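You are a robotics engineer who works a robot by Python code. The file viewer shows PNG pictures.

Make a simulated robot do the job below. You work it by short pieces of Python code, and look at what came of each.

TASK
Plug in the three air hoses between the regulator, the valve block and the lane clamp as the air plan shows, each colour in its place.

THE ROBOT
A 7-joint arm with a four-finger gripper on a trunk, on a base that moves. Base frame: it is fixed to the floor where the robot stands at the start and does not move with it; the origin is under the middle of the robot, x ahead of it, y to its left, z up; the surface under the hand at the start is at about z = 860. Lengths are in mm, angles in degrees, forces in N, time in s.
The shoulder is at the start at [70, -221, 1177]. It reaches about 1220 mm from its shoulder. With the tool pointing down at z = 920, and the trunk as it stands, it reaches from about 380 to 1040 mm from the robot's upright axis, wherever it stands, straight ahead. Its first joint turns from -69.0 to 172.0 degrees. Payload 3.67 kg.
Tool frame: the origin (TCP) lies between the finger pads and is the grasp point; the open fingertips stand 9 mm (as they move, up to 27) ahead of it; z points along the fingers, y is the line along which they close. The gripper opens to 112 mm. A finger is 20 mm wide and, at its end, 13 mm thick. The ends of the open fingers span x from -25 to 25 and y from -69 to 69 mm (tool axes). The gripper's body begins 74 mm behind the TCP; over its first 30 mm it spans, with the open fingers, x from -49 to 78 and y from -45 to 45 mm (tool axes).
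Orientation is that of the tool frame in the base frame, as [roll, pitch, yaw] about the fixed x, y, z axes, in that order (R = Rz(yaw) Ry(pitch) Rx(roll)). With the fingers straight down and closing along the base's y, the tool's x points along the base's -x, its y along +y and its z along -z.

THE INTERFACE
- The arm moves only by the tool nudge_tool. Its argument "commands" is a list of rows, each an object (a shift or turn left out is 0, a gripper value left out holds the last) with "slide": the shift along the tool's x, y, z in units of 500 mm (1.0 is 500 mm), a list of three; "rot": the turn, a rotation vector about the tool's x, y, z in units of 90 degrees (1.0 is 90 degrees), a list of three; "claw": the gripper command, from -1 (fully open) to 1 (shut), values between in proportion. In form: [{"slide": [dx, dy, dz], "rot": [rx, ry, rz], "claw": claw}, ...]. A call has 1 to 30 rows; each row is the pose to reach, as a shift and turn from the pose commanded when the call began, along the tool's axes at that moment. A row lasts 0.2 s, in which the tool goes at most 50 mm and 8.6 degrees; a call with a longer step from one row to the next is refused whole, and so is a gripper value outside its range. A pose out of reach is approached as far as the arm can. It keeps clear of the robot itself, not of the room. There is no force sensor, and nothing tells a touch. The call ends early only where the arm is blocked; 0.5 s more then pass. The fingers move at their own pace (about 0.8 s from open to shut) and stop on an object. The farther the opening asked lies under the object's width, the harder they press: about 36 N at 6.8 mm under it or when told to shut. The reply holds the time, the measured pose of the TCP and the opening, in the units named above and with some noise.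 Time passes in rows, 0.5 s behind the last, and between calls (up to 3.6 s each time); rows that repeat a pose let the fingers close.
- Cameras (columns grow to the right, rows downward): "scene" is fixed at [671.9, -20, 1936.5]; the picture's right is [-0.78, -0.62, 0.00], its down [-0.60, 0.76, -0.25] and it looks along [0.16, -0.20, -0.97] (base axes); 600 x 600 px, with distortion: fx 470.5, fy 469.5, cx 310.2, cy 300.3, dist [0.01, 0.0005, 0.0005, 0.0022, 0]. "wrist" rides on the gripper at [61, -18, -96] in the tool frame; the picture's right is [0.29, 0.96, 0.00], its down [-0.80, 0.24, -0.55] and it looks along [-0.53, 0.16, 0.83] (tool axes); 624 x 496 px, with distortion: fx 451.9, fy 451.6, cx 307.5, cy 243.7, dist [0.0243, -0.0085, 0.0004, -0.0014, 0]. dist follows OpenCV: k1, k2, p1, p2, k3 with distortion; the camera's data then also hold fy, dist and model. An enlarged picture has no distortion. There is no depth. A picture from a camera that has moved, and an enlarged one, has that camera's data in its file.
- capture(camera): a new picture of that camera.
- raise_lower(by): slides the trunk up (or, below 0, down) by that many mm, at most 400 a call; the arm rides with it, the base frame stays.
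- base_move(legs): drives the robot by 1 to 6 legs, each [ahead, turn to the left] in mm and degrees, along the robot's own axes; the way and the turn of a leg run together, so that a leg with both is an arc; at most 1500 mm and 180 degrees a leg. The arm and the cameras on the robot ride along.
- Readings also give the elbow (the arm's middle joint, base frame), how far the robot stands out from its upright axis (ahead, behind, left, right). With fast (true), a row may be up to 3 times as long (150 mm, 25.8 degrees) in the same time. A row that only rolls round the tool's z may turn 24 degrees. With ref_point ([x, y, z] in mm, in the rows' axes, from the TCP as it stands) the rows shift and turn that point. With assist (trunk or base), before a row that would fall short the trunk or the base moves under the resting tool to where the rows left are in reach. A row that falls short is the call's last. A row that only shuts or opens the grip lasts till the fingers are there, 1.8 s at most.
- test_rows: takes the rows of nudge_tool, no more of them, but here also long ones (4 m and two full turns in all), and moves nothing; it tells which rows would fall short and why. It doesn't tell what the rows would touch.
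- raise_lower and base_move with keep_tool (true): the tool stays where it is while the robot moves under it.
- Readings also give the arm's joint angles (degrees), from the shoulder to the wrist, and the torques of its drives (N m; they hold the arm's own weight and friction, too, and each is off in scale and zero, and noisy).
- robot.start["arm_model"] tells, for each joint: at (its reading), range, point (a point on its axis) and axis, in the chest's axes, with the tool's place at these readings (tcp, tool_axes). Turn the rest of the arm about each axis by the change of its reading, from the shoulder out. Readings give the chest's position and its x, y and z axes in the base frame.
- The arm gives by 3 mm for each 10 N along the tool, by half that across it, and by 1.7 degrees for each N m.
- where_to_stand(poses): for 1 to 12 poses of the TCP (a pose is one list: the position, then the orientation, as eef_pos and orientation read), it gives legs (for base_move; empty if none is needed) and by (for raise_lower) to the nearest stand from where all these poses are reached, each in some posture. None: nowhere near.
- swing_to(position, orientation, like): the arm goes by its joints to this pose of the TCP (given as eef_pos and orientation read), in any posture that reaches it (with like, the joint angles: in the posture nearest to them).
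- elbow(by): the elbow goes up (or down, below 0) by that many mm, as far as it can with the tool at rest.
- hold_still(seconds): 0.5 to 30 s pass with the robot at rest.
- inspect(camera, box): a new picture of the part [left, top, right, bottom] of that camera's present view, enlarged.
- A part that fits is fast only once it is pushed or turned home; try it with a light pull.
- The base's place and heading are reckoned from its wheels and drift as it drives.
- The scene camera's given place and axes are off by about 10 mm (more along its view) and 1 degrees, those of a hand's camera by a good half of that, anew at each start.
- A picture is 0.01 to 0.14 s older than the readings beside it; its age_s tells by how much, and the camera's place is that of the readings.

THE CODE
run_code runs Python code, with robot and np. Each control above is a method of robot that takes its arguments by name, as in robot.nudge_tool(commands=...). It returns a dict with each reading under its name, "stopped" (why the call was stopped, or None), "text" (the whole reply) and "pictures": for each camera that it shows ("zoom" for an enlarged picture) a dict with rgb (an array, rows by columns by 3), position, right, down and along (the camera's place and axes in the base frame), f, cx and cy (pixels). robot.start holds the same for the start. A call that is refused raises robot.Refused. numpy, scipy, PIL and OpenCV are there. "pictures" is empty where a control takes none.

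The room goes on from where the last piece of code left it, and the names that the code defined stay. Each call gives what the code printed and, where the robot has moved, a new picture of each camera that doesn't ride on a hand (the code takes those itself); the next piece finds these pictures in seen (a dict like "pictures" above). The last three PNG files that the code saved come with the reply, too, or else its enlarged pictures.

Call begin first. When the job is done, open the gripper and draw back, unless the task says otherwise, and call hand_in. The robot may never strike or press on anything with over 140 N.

Request:
begin()

```text
The code runs in /workdir/runs/start0.
time: 0.0
eef_pos: [686.4, -260.2, 1213.9]
orientation: [180.0, 0.0, 180.0]
gripper_width: 111.9
joint angles: [162.5, 4.9, -0.1, 104.7, -5.5, -57.8, 1.3]
joint torques: [29.11, -4.92, -3.27, -15.54, -0.36, 0.15, 0.03]
elbow: [259.7, -264.9, 1658.8]
trunk travel left (down, up): [-625.0, 215.0]
robot x, y, heading: [-3.4, -0.4, 0.3]
stands out: [740.0, 280.0, 300.0, 338.0]
chest position: [-0.1, 0.0, 1176.8]
chest axes: [[1.0, 0.0, -0.0001], [0.0, 1.0, 0.0003], [0.0001, -0.0003, 1.0]]
at 0 s; pictures: scene
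```

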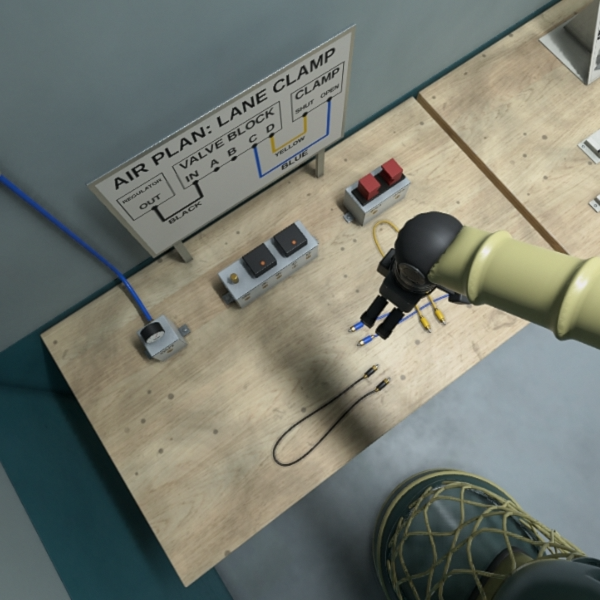

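```python
import numpy as np, cv2
from PIL import Image
print(robot.start.keys())
print(robot.start['arm_model'])
def save(p,name):
    Image.fromarray(p['rgb']).save(name)
r=robot.inspect(camera='scene',box=[80,10,380,310]); save(r['pictures']['zoom'],'a.png')
r=robot.inspect(camera='scene',box=[200,140,440,380]); save(r['pictures']['zoom'],'b.png')
r=robot.capture(camera='wrist'); save(r['pictures']['wrist'],'c.png')
print(r['text'])
print({k:v for k,v in r['pictures']['wrist'].items() if k!='rgb'})
```

```text
dict_keys(['stopped', 'text', 'time', 'eef_pos', 'orientation', 'gripper_width', 'joint angles', 'joint torques', 'elbow', 'trunk travel left (down, up)', 'robot x, y, heading', 'stands out', 'chest position', 'chest axes', 'pictures', 'arm_model'])
{'at': [162.48, 4.91, -0.14, 104.75, -5.49, -57.78, 1.31], 'range': [[-66.0, 170.0], [-23.0, 147.0], [-147.0, 147.0], [2.0, 144.0], [-164.0, 164.0], [-115.0, 115.0], [-172.0, 172.0]], 'point': [[69.8, -135.8, 0.1], [69.8, -221.1, 0.2], [116.6, -234.4, 148.4], [260.6, -265.5, 483.3], [410.0, -265.6, 432.2], [686.1, -259.4, 258.2], [686.1, -259.4, 203.2]], 'axis': [[0.0, -1.0, 0.0003], [0.9537, -0.0001, -0.3009], [0.2998, -0.0853, 0.9502], [0.0281, 0.9964, 0.0805], [0.8459, 0.0192, -0.533], [0.0229, -0.9997, 0.0004], [0.0001, -0.0004, -1.0]], 'slides': [False, False, False, False, False, False, False], 'tcp': [686.1, -259.4, 36.7], 'tool_axes': [[-1.0, -0.0001, -0.0001], [-0.0001, 1.0, -0.0004], [0.0001, -0.0004, -1.0]]}
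taken
{'position': array([ 625.7, -278. , 1309.8]), 'right': array([-2.887e-01,  9.575e-01,  7.000e-04]), 'down': array([0.7974, 0.24  , 0.5538]), 'along': array([ 0.53  ,  0.1604, -0.8326]), 'f': 451.9, 'cx': 307.5, 'cy': 243.7, 'fy': 451.6, 'dist': array([ 0.0243, -0.0085,  0.0004, -0.0014,  0.    ]), 'model': 'radial', 'age_s': 0.022}
at 0 s; pictures: a.png, b.png, c.png
```

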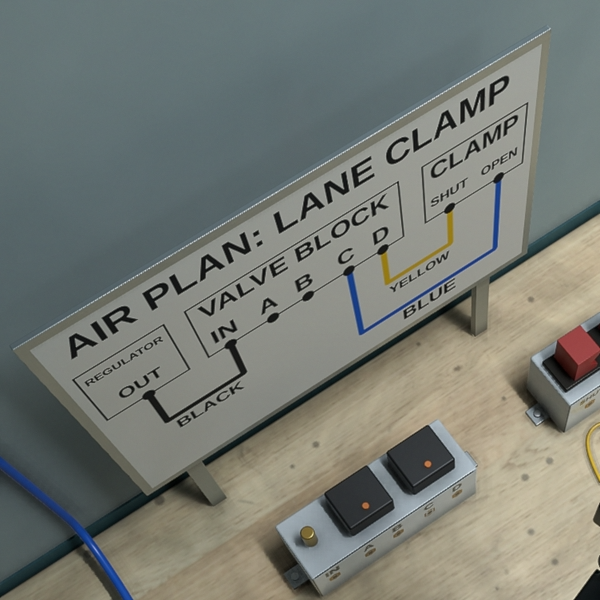

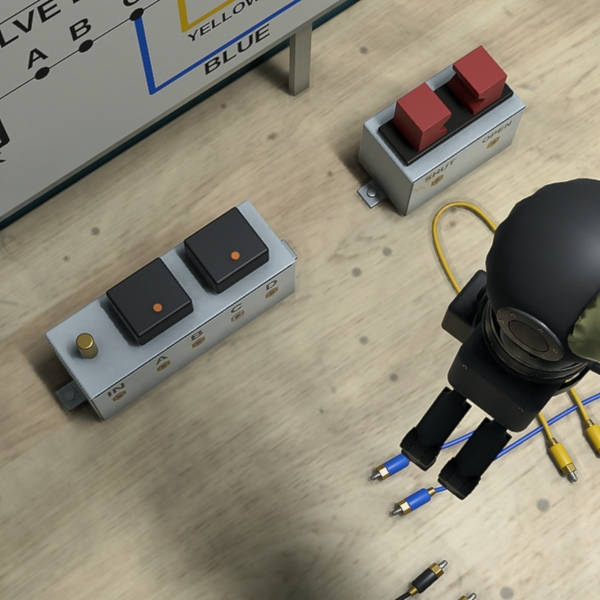

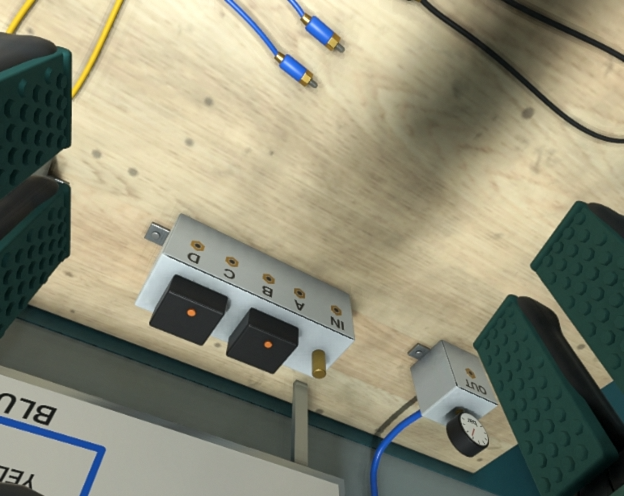

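```python
from scipy.spatial.transform import Rotation as Rot
def Rm(o): return Rot.from_euler('xyz',o,degrees=True).as_matrix()
def eul(R): return Rot.from_matrix(R).as_euler('xyz',degrees=True)
def ray(p,uv):
    K=np.array([[p['f'],0,p['cx']],[0,p.get('fy',p['f']),p['cy']],[0,0,1.]])
    d=np.array(p.get('dist',np.zeros(5)),float)
    x=cv2.undistortPoints(np.array([[uv]],float),K,d)[0,0]
    v=x[0]*np.array(p['right'])+x[1]*np.array(p['down'])+np.array(p['along'])
    return np.array(p['position'],float),v/np.linalg.norm(v)
def onz(p,uv,z):
    o,v=ray(p,uv); return o+v*(z-o[2])/v[2]
def proj(p,X):
    d=np.array(X,float)-p['position']
    c=np.array([d@p['right'],d@p['down'],d@p['along']])
    K=np.array([[p['f'],0,p['cx']],[0,p.get('fy',p['f']),p['cy']],[0,0,1.]])
    return cv2.projectPoints(c[None],np.zeros(3),np.zeros(3),K,np.array(p.get('dist',np.zeros(5)),float))[0][0,0]
def tri(obs):
    A=np.zeros((3,3));b=np.zeros(3)
    rs=[ray(p,uv) for p,uv in obs]
    for o,v in rs:
        M=np.eye(3)-np.outer(v,v);A+=M;b+=M@o
    X=np.linalg.solve(A,b)
    return X,[round(float(np.linalg.norm(np.cross(X-o,v))),2) for o,v in rs]
np.set_printoptions(precision=2,suppress=True,linewidth=150)
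S=robot.start['pictures']['scene']
W0=r['pictures']['wrist']
for n,uv in dict(blk1=(373,371),blk2=(384,383),blkloop=(278,460),blu1=(356,327),blu2=(366,340),y1=(426,325),y2=(441,316),yloop=(380,222),corner=(187,586),corner2=(41,337),edge=(530,322)).items():
    print(n,onz(S,uv,866))
print('IN',tri([(S,(200+119*.4,140+396*.4)),(W0,(336,311))]))
print('D',tri([(S,(200+271*.4,140+292*.4)),(W0,(198,246))]))
print('blue',tri([(S,(200+372*.4,140+479*.4)),(W0,(316,85))]))
print('blue2',tri([(S,(200+394*.4,140+514*.4)),(W0,(343,49))]))
r=robot.inspect(camera='scene',box=[110,280,210,380]); save(r['pictures']['zoom'],'a.png')
r=robot.inspect(camera='scene',box=[330,290,430,400]); save(r['pictures']['zoom'],'b.png')
r=robot.inspect(camera='wrist',box=[260,0,380,100]); save(r['pictures']['zoom'],'c.png')
```

```text
blk1 [ 632.87 -199.26  866.  ]
blk2 [ 597.63 -192.97  866.  ]
blkloop [679.95  82.1  866.  ]
blu1 [ 723.97 -256.6   866.  ]
blu2 [ 687.62 -246.47  866.  ]
y1 [ 599.94 -361.02  866.  ]
y2 [ 584.91 -400.27  866.  ]
yloop [ 836.39 -503.83  866.  ]
corner [671.37 383.15 866.  ]
corner2 [1279.34  213.11  866.  ]
edge [ 416.23 -515.9   866.  ]
IN (array([ 949.7 , -145.94,  924.15]), [0.24, 0.24])
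D (array([ 905.31, -308.81,  923.98]), [1.83, 1.83])
blue (array([ 730.64, -237.26,  868.65]), [0.37, 0.37])
blue2 (array([ 694.33, -223.5 ,  867.65]), [0.61, 0.61])
at 0 s; pictures: a.png, b.png, c.png
```

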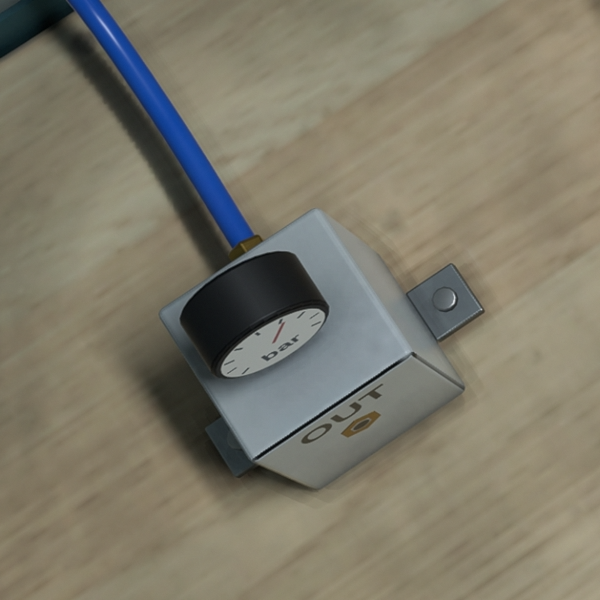

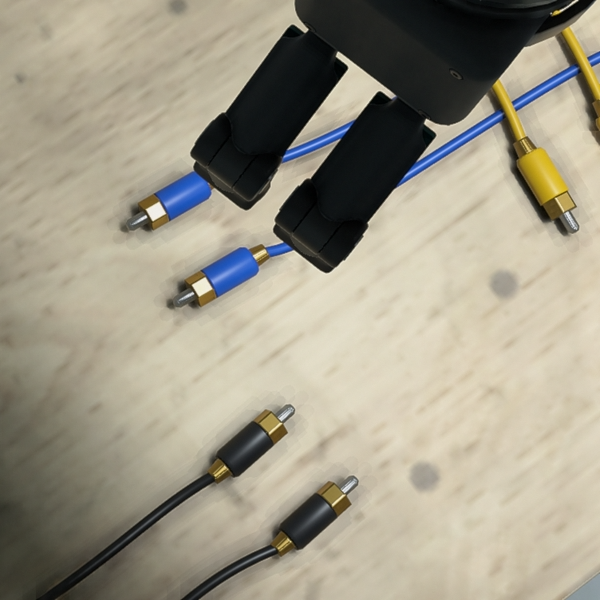

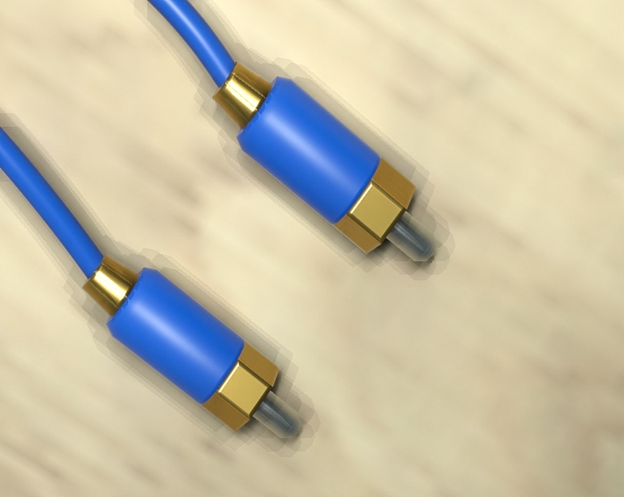

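```python
from scipy.spatial.transform import Slerp
ST={'p':np.array([686.1,-259.6,1213.7]),'R':Rm([180,0,180]),'claw':-1.0,'last':robot.start}
def clawfor(w): return float(np.clip(1-2*w/112.,-1,1))
def mkrows(way,step=30,rstep=7,claw=None,hold=0):
    p0,R0=ST['p'],ST['R']; rows=[]; pp,Rp=p0,R0
    c=ST['claw'] if claw is None else claw
    for p,R in way:
        p=np.array(p,float)
        rv=Rot.from_matrix(Rp.T@R).as_rotvec()
        n=max(1,int(np.ceil(max(np.linalg.norm(p-pp)/step,np.degrees(np.linalg.norm(rv))/rstep))))
        for i in range(1,n+1):
            rows.append((pp+(p-pp)*i/n, Rp@Rot.from_rotvec(rv*i/n).as_matrix(),c))
        pp,Rp=p,R
    rows+= [rows[-1]]*hold
    return rows
def torows(rows):
    p0,R0=ST['p'],ST['R']
    return [dict(slide=(R0.T@(p-p0)/500).tolist(),rot=(Rot.from_matrix(R0.T@R).as_rotvec()/(np.pi/2)).tolist(),claw=float(c)) for p,R,c in rows]
def report(r):
    e=np.array(r['eef_pos'])-ST['p']; er=np.degrees(Rot.from_matrix(Rm(r['orientation'])@ST['R'].T).as_rotvec())
    print('t',r['time'],'pos',r['eef_pos'],'ori',r['orientation'],'w',r['gripper_width'],'err',e,er,'stop',r['stopped'])
def go(way,step=30,rstep=7,claw=None,hold=0,v=True):
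    rows=mkrows(way,step,rstep,claw,hold)
    while rows:
        n=30
        # keep the turn of one call well under 180 deg
        for i,(p,R,c) in enumerate(rows[:30]):
            if np.degrees(Rot.from_matrix(ST['R'].T@R).magnitude())>170: n=i;break
        ch,rows=rows[:n],rows[n:]
        r=robot.nudge_tool(commands=torows(ch))
        ST['p'],ST['R'],ST['claw']=ch[-1]; ST['last']=r
        if r['stopped']:
            print('STOPPED',r['text']); 
            ST['p']=np.array(r['eef_pos']);ST['R']=Rm(r['orientation'])
            raise RuntimeError('stopped')
    if v: report(r)
    return r
def goto(p,R=None,**k): return go([(p,ST['R'] if R is None else R)],**k)
def grip(w,hold=3): return goto(ST['p'],claw=clawfor(w),hold=hold)
def test(way):
    return robot.test_rows(commands=torows([(np.array(p,float),R,ST['claw']) for p,R in way]))['text']
def Rz(a): return Rot.from_euler('z',a,degrees=True).as_matrix()
def Ry(a): return Rot.from_euler('y',a,degrees=True).as_matrix()
R0=Rm([180,0,180])
def Rt(yaw,tilt=0): return Rz(yaw)@Ry(-tilt)@R0   # yaw: heading of tool -x ; tilt>0: fingers lean forward
P={}
def wr(name,fn=None):
    r=robot.capture(camera='wrist'); p=r['pictures']['wrist']; p['tp']=np.array(ST['last']['eef_pos']); p['tR']=Rm(ST['last']['orientation']); p['cp']=ST['p'].copy(); p['cR']=ST['R'].copy(); P[name]=p
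    if fn: save(p,fn)
    return p
def zm(name,box,fn=None,cam='wrist'):
    r=robot.inspect(camera=cam,box=[int(b) for b in box]); p=r['pictures']['zoom']; p['tp']=np.array(ST['last']['eef_pos']); p['tR']=Rm(ST['last']['orientation']); p['cp']=ST['p'].copy(); p['cR']=ST['R'].copy(); P[name]=p
    if fn: save(p,fn)
    return p
print(Rt(0,20))
r=goto([700,-480,1200],R0); print(r['text'])
wr('s1','a.png')
r=goto([500,-450,1200],R0); 
wr('s2','b.png')
r=goto([500,-120,1200],R0); 
wr('s3','c.png');print(r['text'])
```

```text
[[-0.94  0.    0.34]
 [ 0.    1.    0.  ]
 [-0.34  0.   -0.94]]
t 2.2 pos [700.1, -480.6, 1200.4] ori [179.9, 0.0, 180.0] w 111.9 err [ 0.1 -0.6  0.4] [ 0.1 -0.   0. ] stop None
time: 2.2
eef_pos: [700.1, -480.6, 1200.4]
orientation: [179.9, 0.0, 180.0]
gripper_width: 111.9
joint angles: [159.7, 17.7, -12.3, 96.1, -13.5, -60.5, -11.3]
joint torques: [30.4, -19.72, -1.76, -16.02, -0.48, 0.17, 0.13]
elbow: [275.0, -386.2, 1626.8]
joints allow a turn about the tool's z of: [190.0, -190.0]
trunk travel left (down, up): [-625.0, 215.0]
robot x, y, heading: [-3.4, -0.4, 0.3]
stands out: [758.0, 280.0, 300.0, 558.0]
chest position: [-0.4, 0.7, 1176.1]
chest axes: [[1.0, 0.0001, -0.0001], [-0.0001, 1.0, -0.0003], [0.0001, 0.0003, 1.0]]
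t 4.1 pos [500.8, -450.9, 1201.3] ori [-179.9, 0.3, 180.0] w 111.9 err [ 0.8 -0.9  1.3] [-0.1 -0.3 -0. ] stop None
t 5.2 pos [499.9, -393.3, 1200.6] ori [-180.0, 0.0, 179.9] w 111.9 err [  -0.1 -273.3    0.6] [-0.   0.  -0.1] stop None
time: 5.2
eef_pos: [499.9, -393.3, 1200.6]
orientation: [-180.0, 0.0, 179.9]
gripper_width: 111.9
joint angles: [169.8, -13.0, -32.0, 125.4, 20.3, -54.4, -42.7]
joint torques: [20.73, -1.48, -8.1, -14.4, -0.45, 0.15, -0.05]
elbow: [189.7, -122.0, 1674.9]
out of reach, approached as far as the arm can: row 3 (row 3: the arm would meet the robot's body; short by 32.0 mm and 0.0 degrees)
joints allow a turn about the tool's z of: [0.0, -130.0]
trunk travel left (down, up): [-625.0, 215.0]
robot x, y, heading: [-3.4, -0.4, 0.3]
stands out: [570.0, 280.0, 300.0, 471.0]
chest position: [0.8, -1.0, 1176.1]
chest axes: [[1.0, -0.0001, -0.0002], [0.0001, 1.0, 0.0001], [0.0002, -0.0001, 1.0]]
at 5 s; pictures: scene, a.png, b.png, c.png
```

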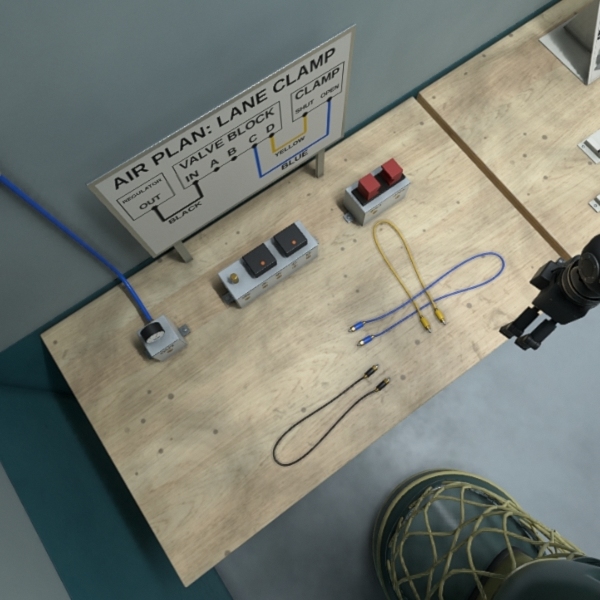

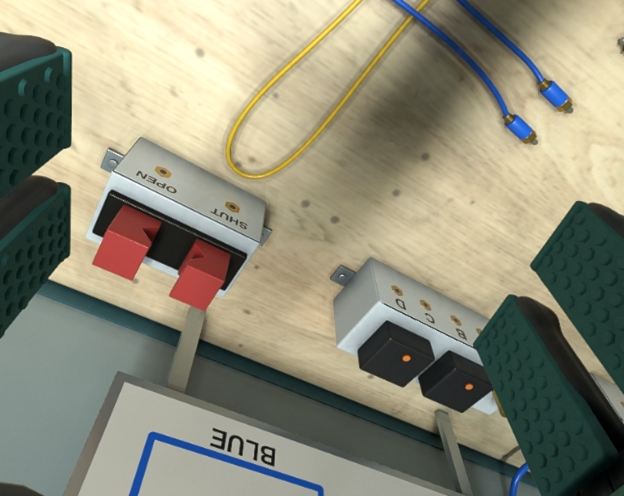

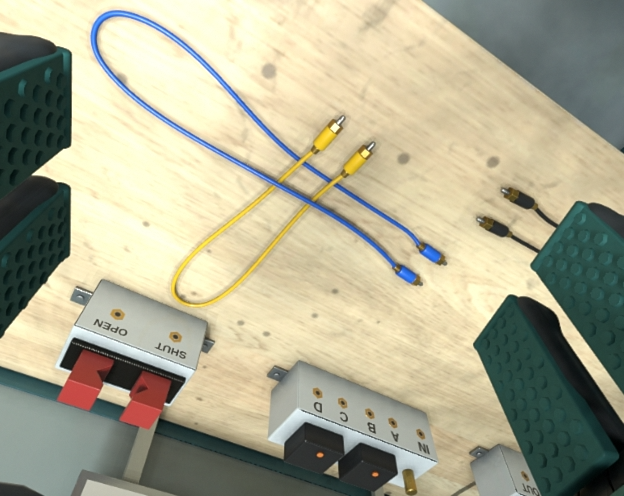

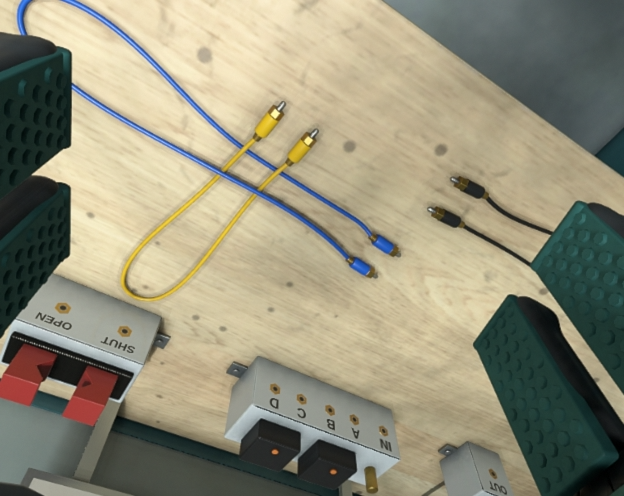

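```python
def sync(r=None):
    r=r or ST['last']; ST['last']=r; ST['p']=np.array(r['eef_pos'],float); ST['R']=Rm(r['orientation'])
sync()
def go(way,step=30,rstep=7,claw=None,hold=0,v=True,**kw):
    rows=mkrows(way,step,rstep,claw,hold)
    while rows:
        n=30
        for i,(p,R,c) in enumerate(rows[:30]):
            if np.degrees(Rot.from_matrix(ST['R'].T@R).magnitude())>170: n=i;break
        ch,rows=rows[:n],rows[n:]
        r=robot.nudge_tool(commands=torows(ch),**kw)
        ST['p'],ST['R'],ST['claw']=ch[-1]; ST['last']=r
        if r['stopped'] or 'out of reach' in r['text'] or 'short by' in r['text']:
            print('STOPPED',r['text']); sync(r)
            raise RuntimeError('stopped')
    if v: report(r)
    return r
P['s3']['cp']=ST['p'].copy()
zm('z1',[190,80,350,220],'a.png')
zm('z2',[230,350,410,480],'b.png')
zm('z3',[20,270,180,400],'c.png')
```

```text
at 5 s; pictures: a.png, b.png, c.png
```

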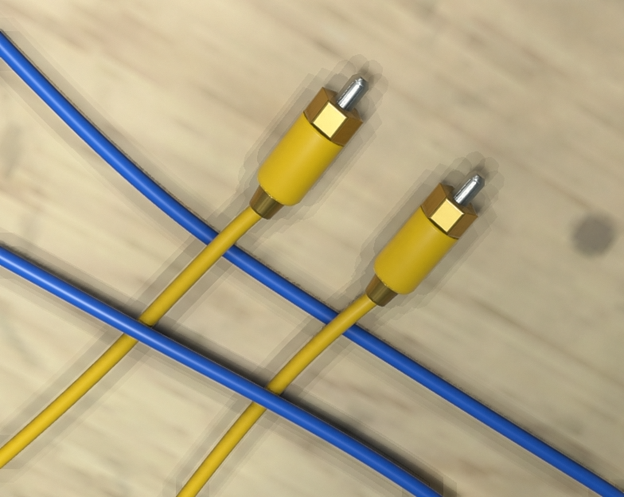

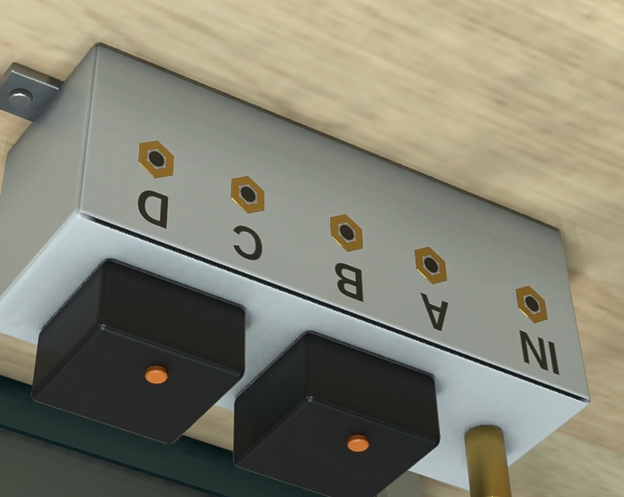

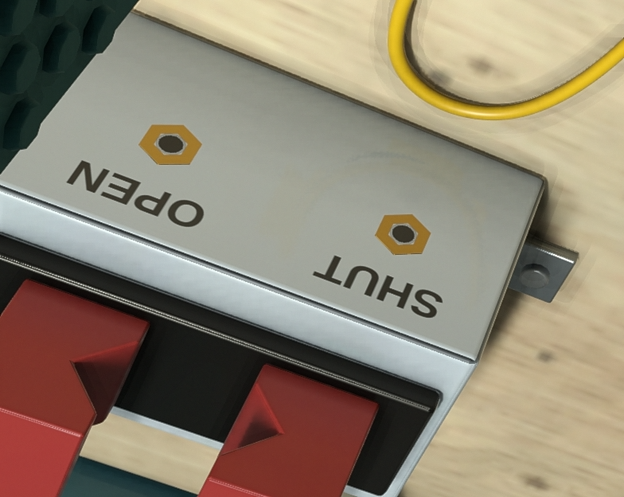

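```python
for i in range(4):
    r=robot.capture(camera='wrist'); p=r['pictures']['wrist']; print(p['position'],np.array(p['along'])*100,np.array(p['right'])*100, r.keys())
for i in range(4):
    r=robot.hold_still(seconds=0.5); print(r['eef_pos'],r['orientation'],r['joint angles'])
r=goto([700,-380,1120],R0)
grip(16)
wr('g16','a.png')
r=robot.capture(camera='scene'); S1=r['pictures']['scene']
u=proj(S1,ST['p']); zm('sg',[u[0]-60,u[1]-60,u[0]+60,u[1]+60],'b.png',cam='scene')
grip(40)
wr('g40','c.png')
```

```text
[ 440.2 -410.8 1297. ] [ 52.95  15.97 -83.32] [-28.75  95.78   0.09] dict_keys(['stopped', 'text', 'taken', 'pictures'])
[ 440.2 -410.8 1297. ] [ 52.95  15.97 -83.32] [-28.75  95.78   0.09] dict_keys(['stopped', 'text', 'taken', 'pictures'])
[ 440.2 -410.8 1297. ] [ 52.95  15.97 -83.32] [-28.75  95.78   0.09] dict_keys(['stopped', 'text', 'taken', 'pictures'])
[ 440.2 -410.8 1297. ] [ 52.95  15.97 -83.32] [-28.75  95.78   0.09] dict_keys(['stopped', 'text', 'taken', 'pictures'])
[499.9, -393.2, 1200.8] [-180.0, 0.0, 179.9] [169.8, -13.0, -32.0, 125.4, 20.2, -54.4, -42.7]
[499.9, -393.4, 1200.8] [-180.0, 0.0, 179.9] [169.8, -13.0, -32.0, 125.4, 20.2, -54.4, -42.7]
[499.9, -393.5, 1200.8] [-180.0, 0.0, 179.9] [169.8, -13.0, -32.0, 125.4, 20.2, -54.4, -42.7]
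[499.9, -393.5, 1200.8] [-180.0, 0.0, 179.9] [169.8, -13.0, -32.0, 125.4, 20.2, -54.4, -42.7]
t 9.4 pos [699.7, -377.0, 1121.2] ori [-180.0, 0.0, 179.9] w 111.9 err [-0.3  3.   1.2] [-0.   0.  -0.1] stop None
t 11.0 pos [701.1, -376.6, 1120.2] ori [179.9, -0.1, 179.9] w 16.5 err [1.1 3.4 0.2] [ 0.1  0.1 -0.1] stop None
t 12.2 pos [701.2, -376.9, 1119.9] ori [179.9, -0.1, 179.9] w 40.5 err [ 1.2  3.1 -0.1] [ 0.1  0.1 -0.1] stop None
at 12 s; pictures: scene, a.png, b.png, c.png
```

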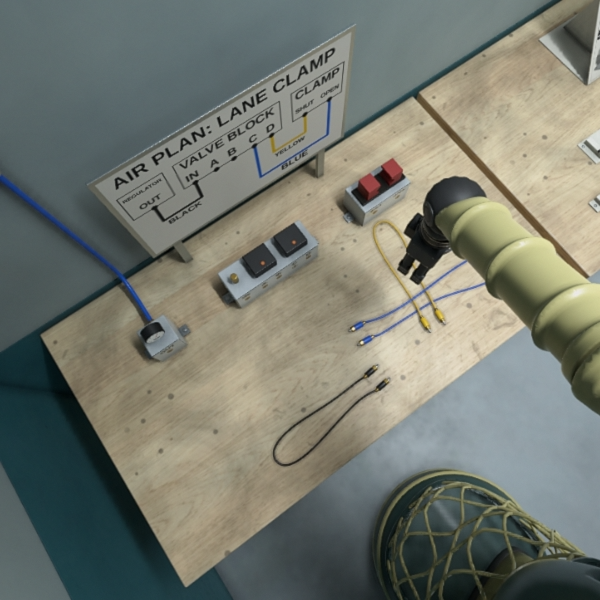

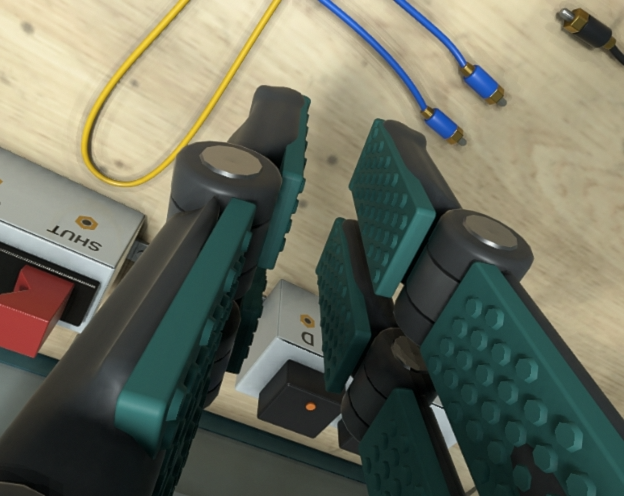

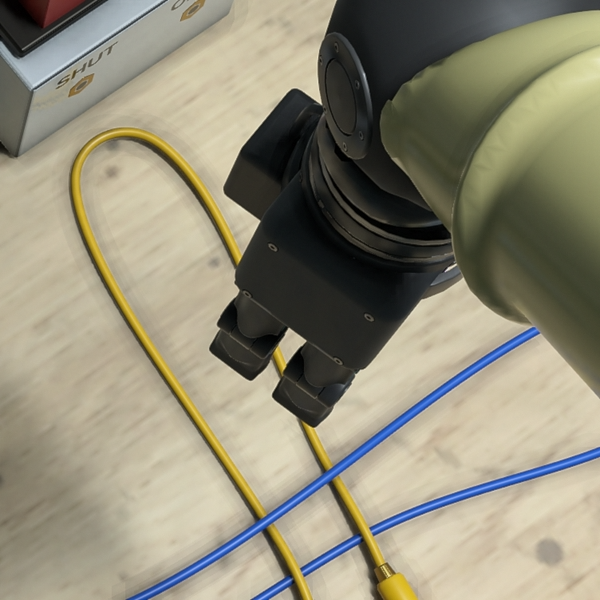

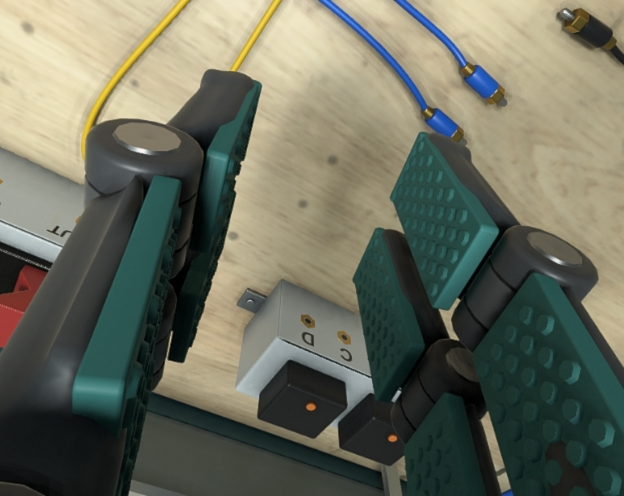

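```python
def resync(n=4):
    ps=[];Rs=[]
    for i in range(n):
        r=robot.hold_still(seconds=0.5); ps.append(r['eef_pos']);Rs.append(Rm(r['orientation']))
    ST['last']=r; ST['p']=np.mean(ps,0); ST['R']=Rot.from_matrix(np.array(Rs)).mean().as_matrix()
grip(112); resync()
a=P['s1'];b=P['s2'];c=P['s3']
X={}
X['OPEN']=tri([(a,(163,172)),(b,(118,314)),(c,(63,308))])
X['SHUT']=tri([(a,(232,207)),(b,(175,337)),(c,(124,331))])
X['D']=tri([(W0,(198,246)),(a,(397,290)),(b,(318,393)),(c,(275,389))])
X['C']=tri([(W0,(232,262)),(a,(425,305)),(b,(343,403)),(c,(301,399))])
X['B']=tri([(W0,(268,279)),(a,(457,320)),(b,(370,413)),(c,(330,410))])
X['A']=tri([(W0,(299,293)),(b,(393,423)),(c,(354,419))])
X['IN']=tri([(W0,(336,311)),(b,(420,434)),(c,(383,431))])
X['OUT']=tri([(W0,(470,373)),(b,(524,477)),(c,(493,473))])
for k in X: print(k,X[k]); X[k]=X[k][0]
def findport(p,u0,rad):
    im=p['rgb'].astype(np.float32); im=cv2.GaussianBlur(im,(0,0),1.0)
    hsv=cv2.cvtColor(np.clip(im,0,255).astype(np.uint8),cv2.COLOR_RGB2HSV)
    m=((hsv[...,0]>10)&(hsv[...,0]<28)&(hsv[...,1]>120)&(hsv[...,2]>60)).astype(np.uint8)
    m=cv2.morphologyEx(m,cv2.MORPH_CLOSE,np.ones((5,5),np.uint8))
    cs,h=cv2.findContours(m,cv2.RETR_EXTERNAL,cv2.CHAIN_APPROX_NONE)
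    best=None
    for c in cs:
        hull=cv2.convexHull(c); A=cv2.contourArea(hull)
        if A<0.6*rad*rad or A>4.5*rad*rad: continue
        M=cv2.moments(hull); cen=np.array([M['m10'],M['m01']])/M['m00']
        d=np.linalg.norm(cen-u0)
        if best is None or d<best[0]: best=(d,cen,hull,A)
    if best is None or best[0]>2.2*rad: return None
    d,cen,hull,A=best
    mask=np.zeros(m.shape,np.uint8); cv2.fillConvexPoly(mask,hull,1); mask=cv2.erode(mask,np.ones((5,5),np.uint8))
    g=im[...,0]; vals=g[mask>0]; lo=np.percentile(vals,3); hi=np.percentile(vals,60)
    dk=((g<(lo+hi)/2)&(mask>0)).astype(np.uint8)
    n,lab,st,cc=cv2.connectedComponentsWithStats(dk)
    if n<2: return None
    i=1+np.argmax(st[1:,4]); hc=cc[i]
    if np.linalg.norm(hc-cen)>0.2*rad: return None
    return hc,cen,A,st[i,4]
OBS=[]
def obsports(tag,names=None,cam='wrist',pic=None,corr=None):
    full=pic or wr(tag); out=[]; tiles=[]
    H,W=full['rgb'].shape[:2]
    for k in (names or X):
        f2=corr(full) if corr else full
        if (X[k]-full['position'])@full['along']<30: continue
        u=proj(f2,X[k])
        if not(15<u[0]<W-15 and 15<u[1]<H-15): continue
        w,h=(104,83) if cam=='wrist' else (100,100)
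        l=int(np.clip(u[0]-w/2,0,W-w));t=int(np.clip(u[1]-h/2,0,H-h))
        z=zm('tmp',[l,t,l+w,t+h],cam=cam)
        dist=(X[k]-z['position'])@z['along']; rad=8*z['f']/dist
        res=findport(z,proj(corr(z) if corr else z,X[k]),rad)
        if res is None: continue
        q={kk:v for kk,v in z.items() if kk!='rgb'}
        OBS.append(dict(tag=tag,k=k,p=q,uv=res[0],hex=res[1],cam=cam)); out.append(k)
        im=z['rgb'].copy(); cv2.drawMarker(im,tuple(int(round(x)) for x in res[0]),(255,0,0),cv2.MARKER_CROSS,15,1)
        cx,cy=[int(x) for x in res[0]]; im=cv2.copyMakeBorder(im,100,100,100,100,cv2.BORDER_CONSTANT)[cy:cy+200,cx:cx+200]; tiles.append(im)
    print(tag,out); return tiles
t=obsports('c0')
r=goto([740,-220,1100],Rt(-15)); t+=obsports('c1')
def sheet(t,fn,n=6):
    t=list(t)
    while len(t)%n: t.append(np.zeros_like(t[0]))
    Image.fromarray(np.vstack([np.hstack(t[i:i+n]) for i in range(0,len(t),n)])).save(fn)
sheet(t,'a.png'); save(P['c1'],'b.png')
print({k:v for k,v in P['tmp'].items() if k!='rgb'})
```

```text
t 13.8 pos [700.8, -376.7, 1120.2] ori [179.9, -0.1, 179.9] w 112.0 err [0.8 3.3 0.2] [ 0.1  0.1 -0.1] stop None
OPEN (array([ 842.66, -572.84,  914.92]), [0.79, 0.59, 0.22])
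SHUT (array([ 860.14, -505.88,  915.18]), [0.43, 0.58, 0.4])
D (array([ 913.83, -311.8 ,  911.75]), [1.24, 1.68, 0.72, 0.41])
C (array([ 924.73, -273.2 ,  911.14]), [1.07, 1.2, 0.85, 0.85])
B (array([ 934.21, -230.03,  912.3 ]), [1.92, 1.47, 0.27, 0.62])
A (array([ 948.  , -190.47,  909.43]), [0.36, 0.96, 1.14])
IN (array([ 964.91, -140.23,  906.44]), [0.22, 0.58, 0.58])
OUT (array([1018.02,   63.95,  905.96]), [0.98, 2.69, 1.97])
c0 ['SHUT', 'D', 'C', 'B', 'A', 'IN']
t 17.5 pos [739.2, -221.9, 1100.3] ori [-179.8, -0.1, 165.1] w 112.0 err [-0.8 -1.9  0.3] [-0.17  0.15  0.1 ] stop None
c1 ['D', 'C', 'B', 'A', 'IN', 'OUT']
{'position': array([ 675.8, -222.4, 1197.7]), 'right': array([-0.03,  1.  , -0.  ]), 'down': array([0.83, 0.03, 0.55]), 'along': array([ 0.55,  0.02, -0.83]), 'f': 2714.3, 'cx': -1265.9, 'cy': -573.2, 'age_s': 0.025, 'tp': array([ 739.2, -221.9, 1100.3]), 'tR': array([[-0.97,  0.26, -0.  ],
       [ 0.26,  0.97, -0.  ],
       [ 0.  , -0.  , -1.  ]]), 'cp': array([ 740., -220., 1100.]), 'cR': array([[-0.97,  0.26,  0.  ],
       [ 0.26,  0.97,  0.  ],
       [ 0.  ,  0.  , -1.  ]])}
at 17 s; pictures: scene, a.png, b.png
```

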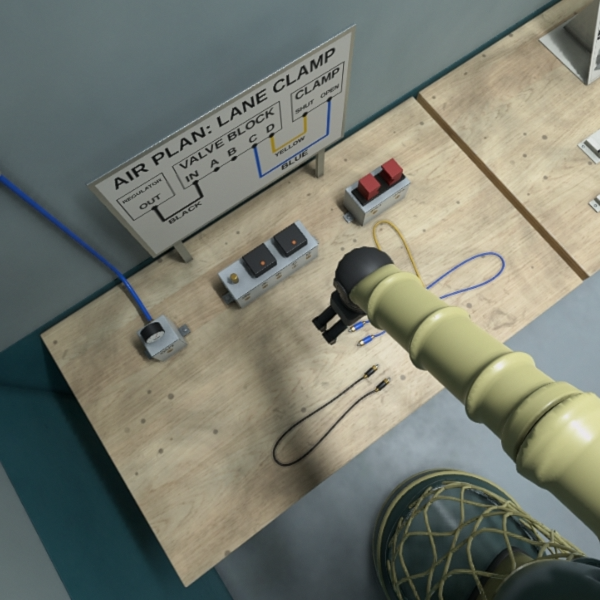

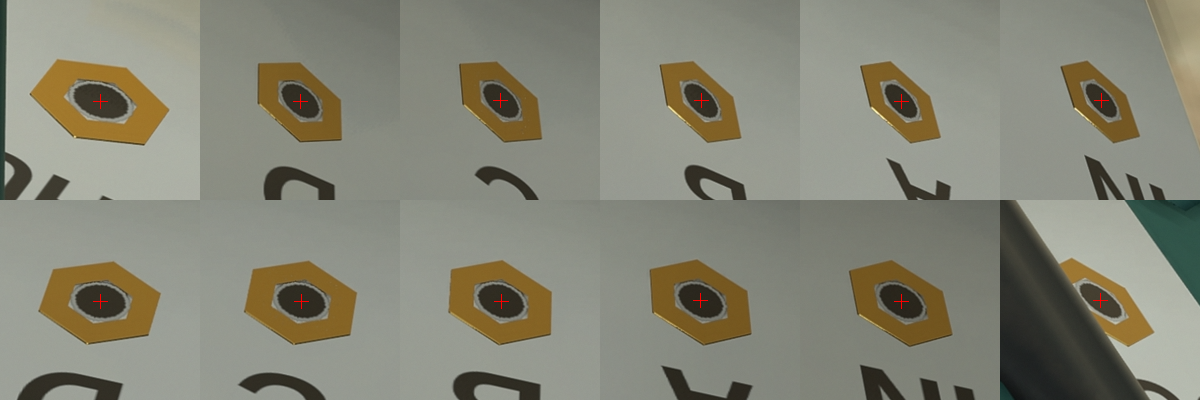

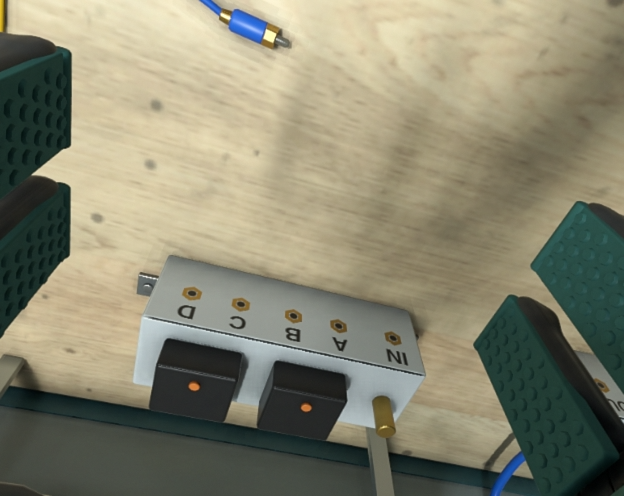

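```python
poses=[([800,-200,1010],Rt(-15)),([780,-150,1020],Rt(-50)),([780,-290,1020],Rt(20)),([740,-200,980],Rt(-15,25)),([830,-220,1080],Rt(-15,-12)),
([860,80,1020],Rt(-15)),([820,0,1050],Rt(15)),([860,140,1020],Rt(-40)),([800,-50,1150],Rt(-10,10))]
t=[]
for i,(p,R) in enumerate(poses):
    tx=test([(p,R)])
    if 'short' in tx: print(i,tx); continue
    goto(p,R,hold=2); t+=obsports('d%d'%i)
sheet(t,'a.png',8)
print(tx)
```

```text
t 19.3 pos [799.6, -201.4, 1008.8] ori [180.0, 0.2, 165.2] w 112.0 err [-0.4 -1.4 -1.2] [-0.05 -0.19  0.2 ] stop None
d0 ['D', 'C', 'B', 'A', 'IN']
t 21.0 pos [780.2, -152.8, 1018.9] ori [-179.8, 0.1, 130.0] w 112.0 err [ 0.2 -2.8 -1.1] [-0.21  0.09 -0.  ] stop None
d1 ['D', 'C', 'B', 'A']
t 23.6 pos [780.5, -289.7, 1019.3] ori [-179.6, 0.2, -159.9] w 112.0 err [ 0.5  0.3 -0.7] [-0.31 -0.33  0.1 ] stop None
d2 ['D', 'C', 'B', 'A', 'IN']
t 25.9 pos [739.3, -199.9, 980.7] ori [180.0, 25.0, 165.3] w 112.0 err [-0.7  0.1  0.7] [-0.  -0.   0.3] stop None
d3 ['D', 'C', 'B', 'A', 'IN']
t 28.0 pos [830.3, -221.2, 1082.3] ori [180.0, -11.8, 165.2] w 112.0 err [ 0.3 -1.2  2.3] [-0.05 -0.19  0.2 ] stop None
d4 ['D', 'C', 'B', 'A', 'IN']
t 30.7 pos [856.2, 80.5, 1019.5] ori [-179.9, 0.0, 165.1] w 112.0 err [-3.8  0.5 -0.5] [-0.1   0.03  0.1 ] stop None
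d5 ['OUT']
t 32.6 pos [819.7, -1.5, 1048.6] ori [-179.9, 0.2, -165.1] w 112.0 err [-0.3 -1.5 -1.4] [-0.05 -0.22 -0.1 ] stop None
d6 ['OUT']
t 34.7 pos [856.4, 139.1, 1018.4] ori [179.8, 0.4, 140.2] w 112.0 err [-3.6 -0.9 -1.6] [-0.1  -0.44  0.2 ] stop None
d7 ['OUT']
t 37.2 pos [799.2, -52.0, 1148.8] ori [-179.9, 10.0, 170.3] w 112.0 err [-0.8 -2.  -1.2] [-0.1   0.02  0.28] stop None
d8 ['B', 'A', 'IN', 'OUT']
every row is in reach
at 37 s; pictures: scene, a.png
```

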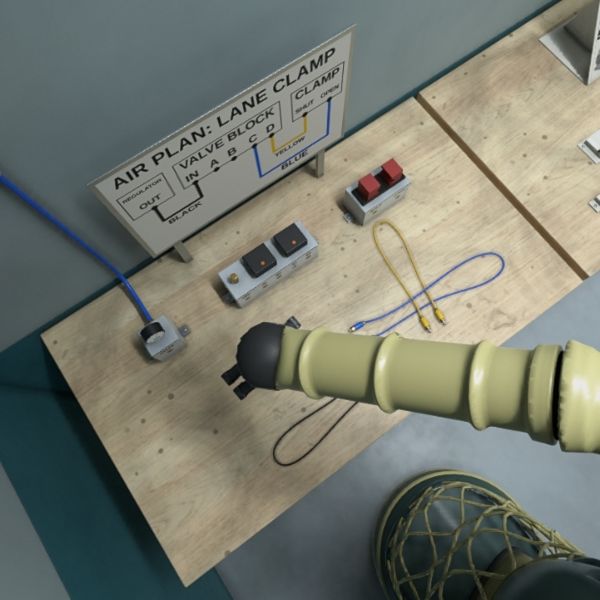

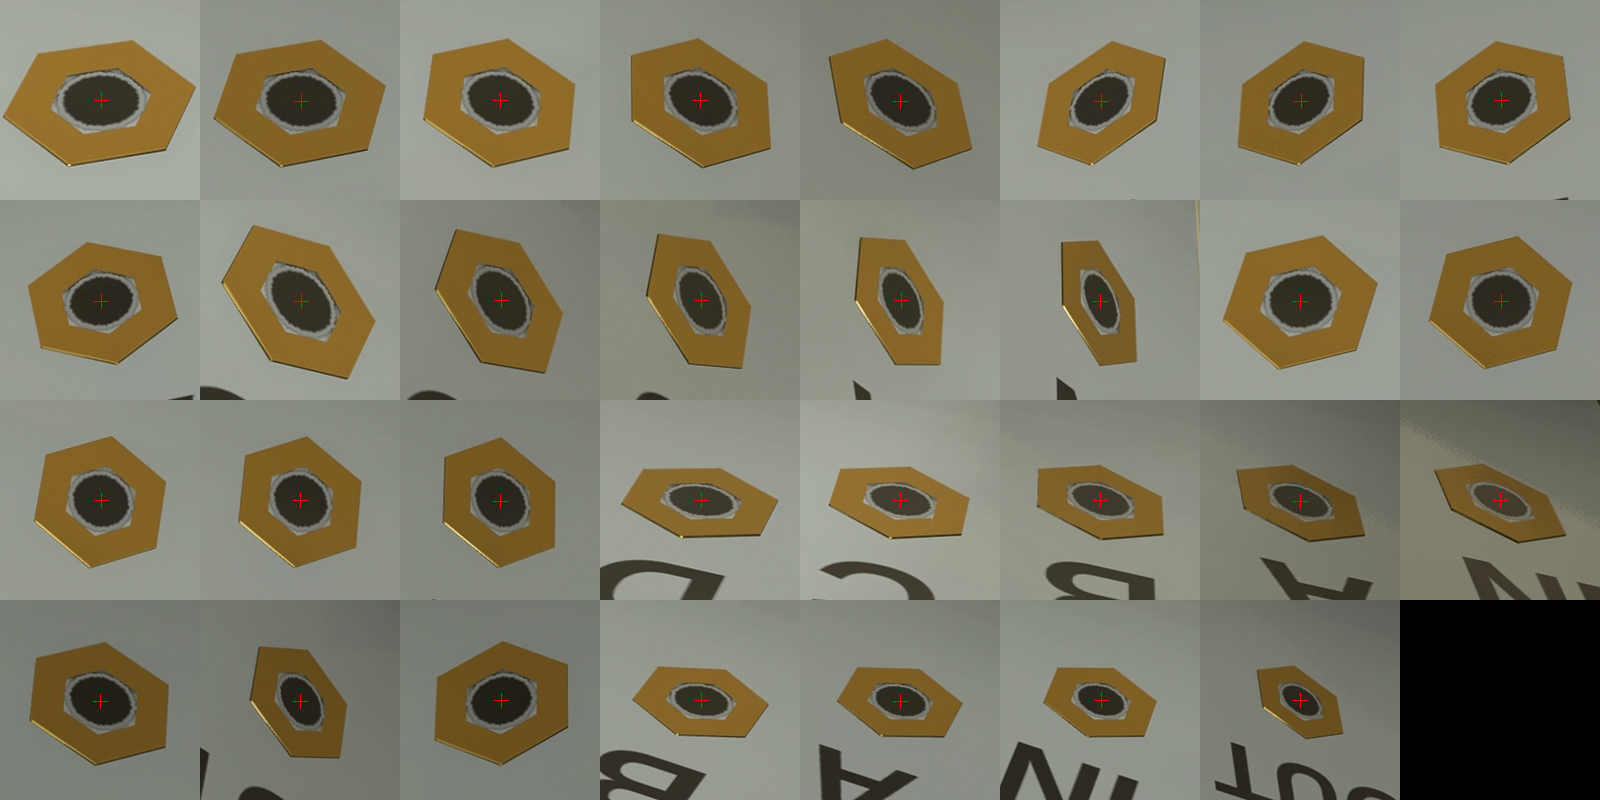

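```python
poses=[([730,-500,1100],Rt(-15)),([740,-500,1010],Rt(-15)),([740,-440,1020],Rt(-50)),([700,-580,1020],Rt(20)),([680,-490,980],Rt(-15,25))]
t=[]
for i,(p,R) in enumerate(poses):
    tx=test([(p,R)])
    if 'short' in tx: print(i,tx); continue
    goto(p,R,hold=2); t+=obsports('e%d'%i)
sheet(t,'a.png',8)
from scipy.optimize import least_squares
def applyc(p,d):
    q=dict(p); C=np.array([p['right'],p['down'],p['along']],float).T
    q['position']=np.array(p['position'])+C@d[:3]
    C2=C@Rot.from_rotvec(np.radians(d[3:6])).as_matrix()
    q['right'],q['down'],q['along']=C2.T
    return q
names=list(X)
def resid(v,obs):
    d=v[:6]; out=[]
    for o in obs:
        Xk=v[6+3*names.index(o['k']):][:3]
        q=applyc(o['p'],d); oo,vv=ray(q,o['uv']); e=Xk-oo; e=e-(e@vv)*vv
        out+= [e@q['right'],e@q['down']]
    return np.array(out)
obs=[o for o in OBS if o['cam']=='wrist']
v0=np.r_[np.zeros(6),np.concatenate([X[k] for k in names])]
s=least_squares(resid,v0,args=(obs,),loss='soft_l1',f_scale=0.5)
print(s.x[:6], np.sqrt(np.mean(s.fun**2)))
for i,k in enumerate(names): print(k,s.x[6+3*i:][:3])
e=s.fun.reshape(-1,2)
for tag in dict.fromkeys(o['tag'] for o in obs):
    m=[i for i,o in enumerate(obs) if o['tag']==tag]; print(tag,e[m].mean(0),e[m].std(0))
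```

```text
t 41.5 pos [731.7, -500.9, 1099.1] ori [179.9, 0.0, 165.3] w 112.0 err [ 1.7 -0.9 -0.9] [ 0.1  -0.03  0.3 ] stop None
e0 ['OPEN', 'SHUT']
t 43.0 pos [740.2, -502.4, 1009.2] ori [179.9, 0.0, 165.3] w 112.0 err [ 0.2 -2.4 -0.8] [ 0.1  -0.03  0.3 ] stop None
e1 ['OPEN', 'SHUT']
t 44.8 pos [740.6, -442.4, 1020.1] ori [179.9, 0.1, 130.0] w 112.0 err [ 0.6 -2.4  0.1] [-0.01 -0.14  0.  ] stop None
e2 ['OPEN', 'SHUT']
t 47.6 pos [700.3, -582.4, 1020.6] ori [180.0, 0.1, -159.8] w 112.0 err [ 0.3 -2.4  0.6] [ 0.03 -0.09  0.2 ] stop None
e3 ['OPEN', 'SHUT']
t 49.9 pos [682.5, -491.0, 981.5] ori [179.9, 25.2, 165.2] w 112.0 err [ 2.5 -1.   1.5] [ 0.04 -0.22  0.24] stop None
e4 ['OPEN', 'SHUT']
[-1.11 -2.53 12.22 -0.84  0.03  0.21] 0.7052292403841947
OPEN [ 852.22 -571.26  906.55]
SHUT [ 870.39 -503.69  906.49]
D [ 922.27 -309.83  906.68]
C [ 932.75 -271.19  906.61]
B [ 943.67 -227.97  907.17]
A [ 953.97 -189.43  907.26]
IN [ 966.15 -141.72  908.02]
OUT [1020.05   61.63  907.48]
c0 [-0.25  0.58] [0.42 0.11]
c1 [-0.77 -0.87] [0.39 0.47]
d0 [-0.72  0.67] [0.11 0.12]
d1 [-0.34  0.16] [0.28 0.19]
d2 [0.05 0.14] [0.09 0.14]
d3 [ 0.63 -0.39] [0.47 0.09]
d4 [ 1.22 -0.95] [0.1  0.22]
d5 [-1.19  1.11] [0. 0.]
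d6 [-0.65  0.12] [0. 0.]
d7 [ 0.38 -0.  ] [0. 0.]
d8 [1.01 0.37] [0.59 0.4 ]
e0 [-0.78 -1.4 ] [0.09 0.  ]
e1 [0.13 0.13] [0.05 0.04]
e2 [0.51 0.46] [0.01 0.  ]
e3 [ 0.29 -0.09] [0.06 0.13]
e4 [ 0.15 -0.15] [0.13 0.03]
at 50 s; pictures: scene, a.png
```

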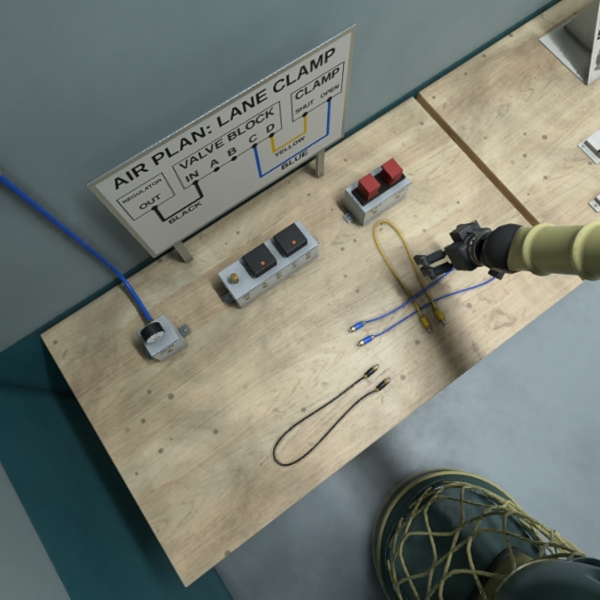

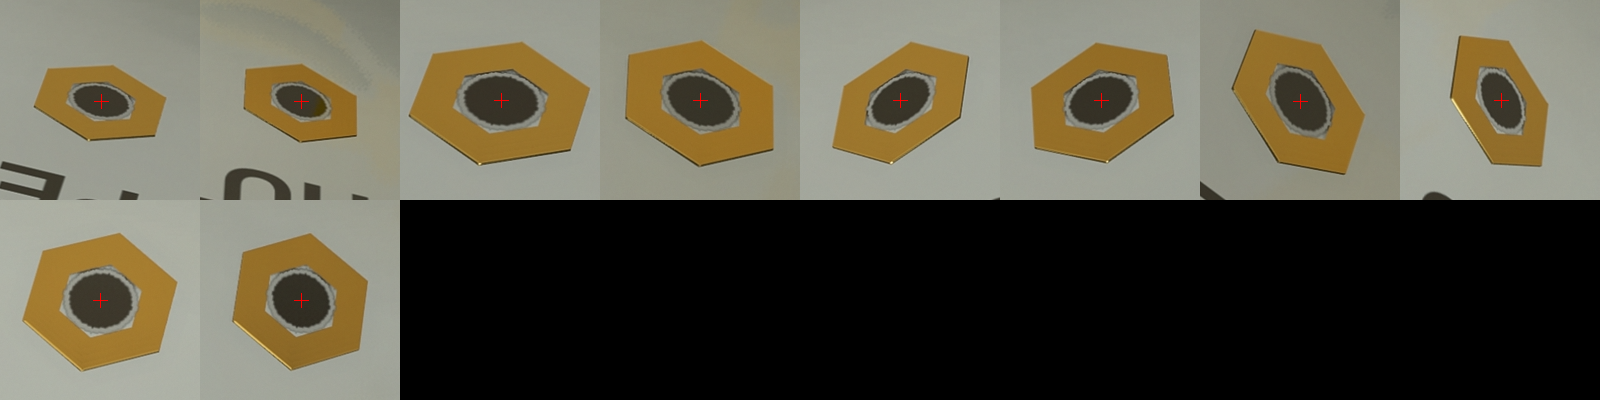

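```python
tags=list(dict.fromkeys(o['tag'] for o in obs))
def resid2(v,obs,usef):
    d=v[:6]; fs=1+v[6]/100*usef; out=[]; nX=3*len(names)
    pv=v[7+nX:].reshape(-1,6)
    for o in obs:
        Xk=v[7+3*names.index(o['k']):][:3]
        q=applyc(o['p'],d); q['f']=q['f']*fs
        dv=pv[tags.index(o['tag'])]; Rr=Rot.from_rotvec(np.radians(dv[3:])).as_matrix(); tp=o['p']['tp']+np.array([0,0,170])
        q['position']=tp+Rr@(q['position']-tp)+dv[:3]
        for kk in ('right','down','along'): q[kk]=Rr@q[kk]
        dd=Xk-q['position']; z=dd@q['along']
        out+=[(q['f']*(dd@q['right'])/z+q['cx']-o['uv'][0])/1.0,(q['f']*(dd@q['down'])/z+q['cy']-o['uv'][1])/1.0]
    return np.r_[out,(pv/np.array([.7,.7,.7,.12,.12,.12])).ravel(),v[6]/1.0]
for usef in (1,0):
    v0=np.r_[s.x[:6],0,s.x[6:],np.zeros(6*len(tags))]
    s2=least_squares(resid2,v0,args=(obs,usef),loss='soft_l1')
    cov=np.linalg.pinv(s2.jac.T@s2.jac)
    print(s2.x[:7],np.sqrt(np.diag(cov))[:7],np.sqrt(np.mean(s2.fun[:2*len(obs)]**2)),s2.cost)
    XX={k:s2.x[7+3*i:][:3] for i,k in enumerate(names)}
    for a_,b_ in zip(names[:-1],names[1:]):
        d=XX[b_]-XX[a_]; print(a_,XX[a_],np.linalg.norm(d).round(2),np.degrees(np.arctan2(-d[0],d[1])).round(2))
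    print(XX['OUT'])
DC=s2.x[:6].copy(); X=XX
def cw(p): return applyc(p,DC)
goto([690,-300,1020],Rt(0)); wr('b0','a.png')
goto([705,-280,980],Rt(70)); wr('b1','b.png')
```

```text
[-1.87 -2.28 12.73 -0.48  0.23  0.06 -0.12] [1.38 1.32 2.31 0.15 0.19 0.1  0.5 ] 0.13495277640183773 9.944699052292293
OPEN [ 852.71 -571.18  904.31] 70.18 -14.86
SHUT [ 870.71 -503.35  904.31] 200.05 -14.66
D [ 921.35 -309.81  905.05] 40.01 -14.87
C [ 931.61 -271.14  905.  ] 45.0 -14.81
B [ 943.11 -227.64  904.99] 39.99 -14.8
A [ 953.33 -188.97  905.  ] 49.97 -14.69
IN [ 966.   -140.63  905.05] 209.96 -14.82
[1019.69   62.34  905.03]
[-1.9  -2.31 12.36 -0.48  0.23  0.06  0.  ] [1.38 1.32 1.7  0.15 0.19 0.1  1.  ] 0.13591527607918757 9.972345080667248
OPEN [ 852.72 -571.19  904.34] 70.18 -14.85
SHUT [ 870.72 -503.36  904.34] 200.05 -14.66
D [ 921.35 -309.82  905.08] 40.01 -14.87
C [ 931.62 -271.15  905.03] 45.0 -14.81
B [ 943.12 -227.65  905.02] 39.99 -14.81
A [ 953.34 -188.99  905.02] 49.97 -14.69
IN [ 966.01 -140.65  905.07] 209.93 -14.82
[1019.71   62.3   905.04]
t 52.0 pos [688.4, -301.3, 1021.4] ori [-180.0, -0.1, -180.0] w 112.0 err [-1.6 -1.3  1.4] [-0.   0.1  0. ] stop None
t 54.5 pos [706.1, -282.6, 980.9] ori [-179.8, 0.2, -109.7] w 112.0 err [ 1.1 -2.6  0.9] [ 0.12 -0.26  0.3 ] stop None
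at 55 s; pictures: scene, a.png, b.png
```

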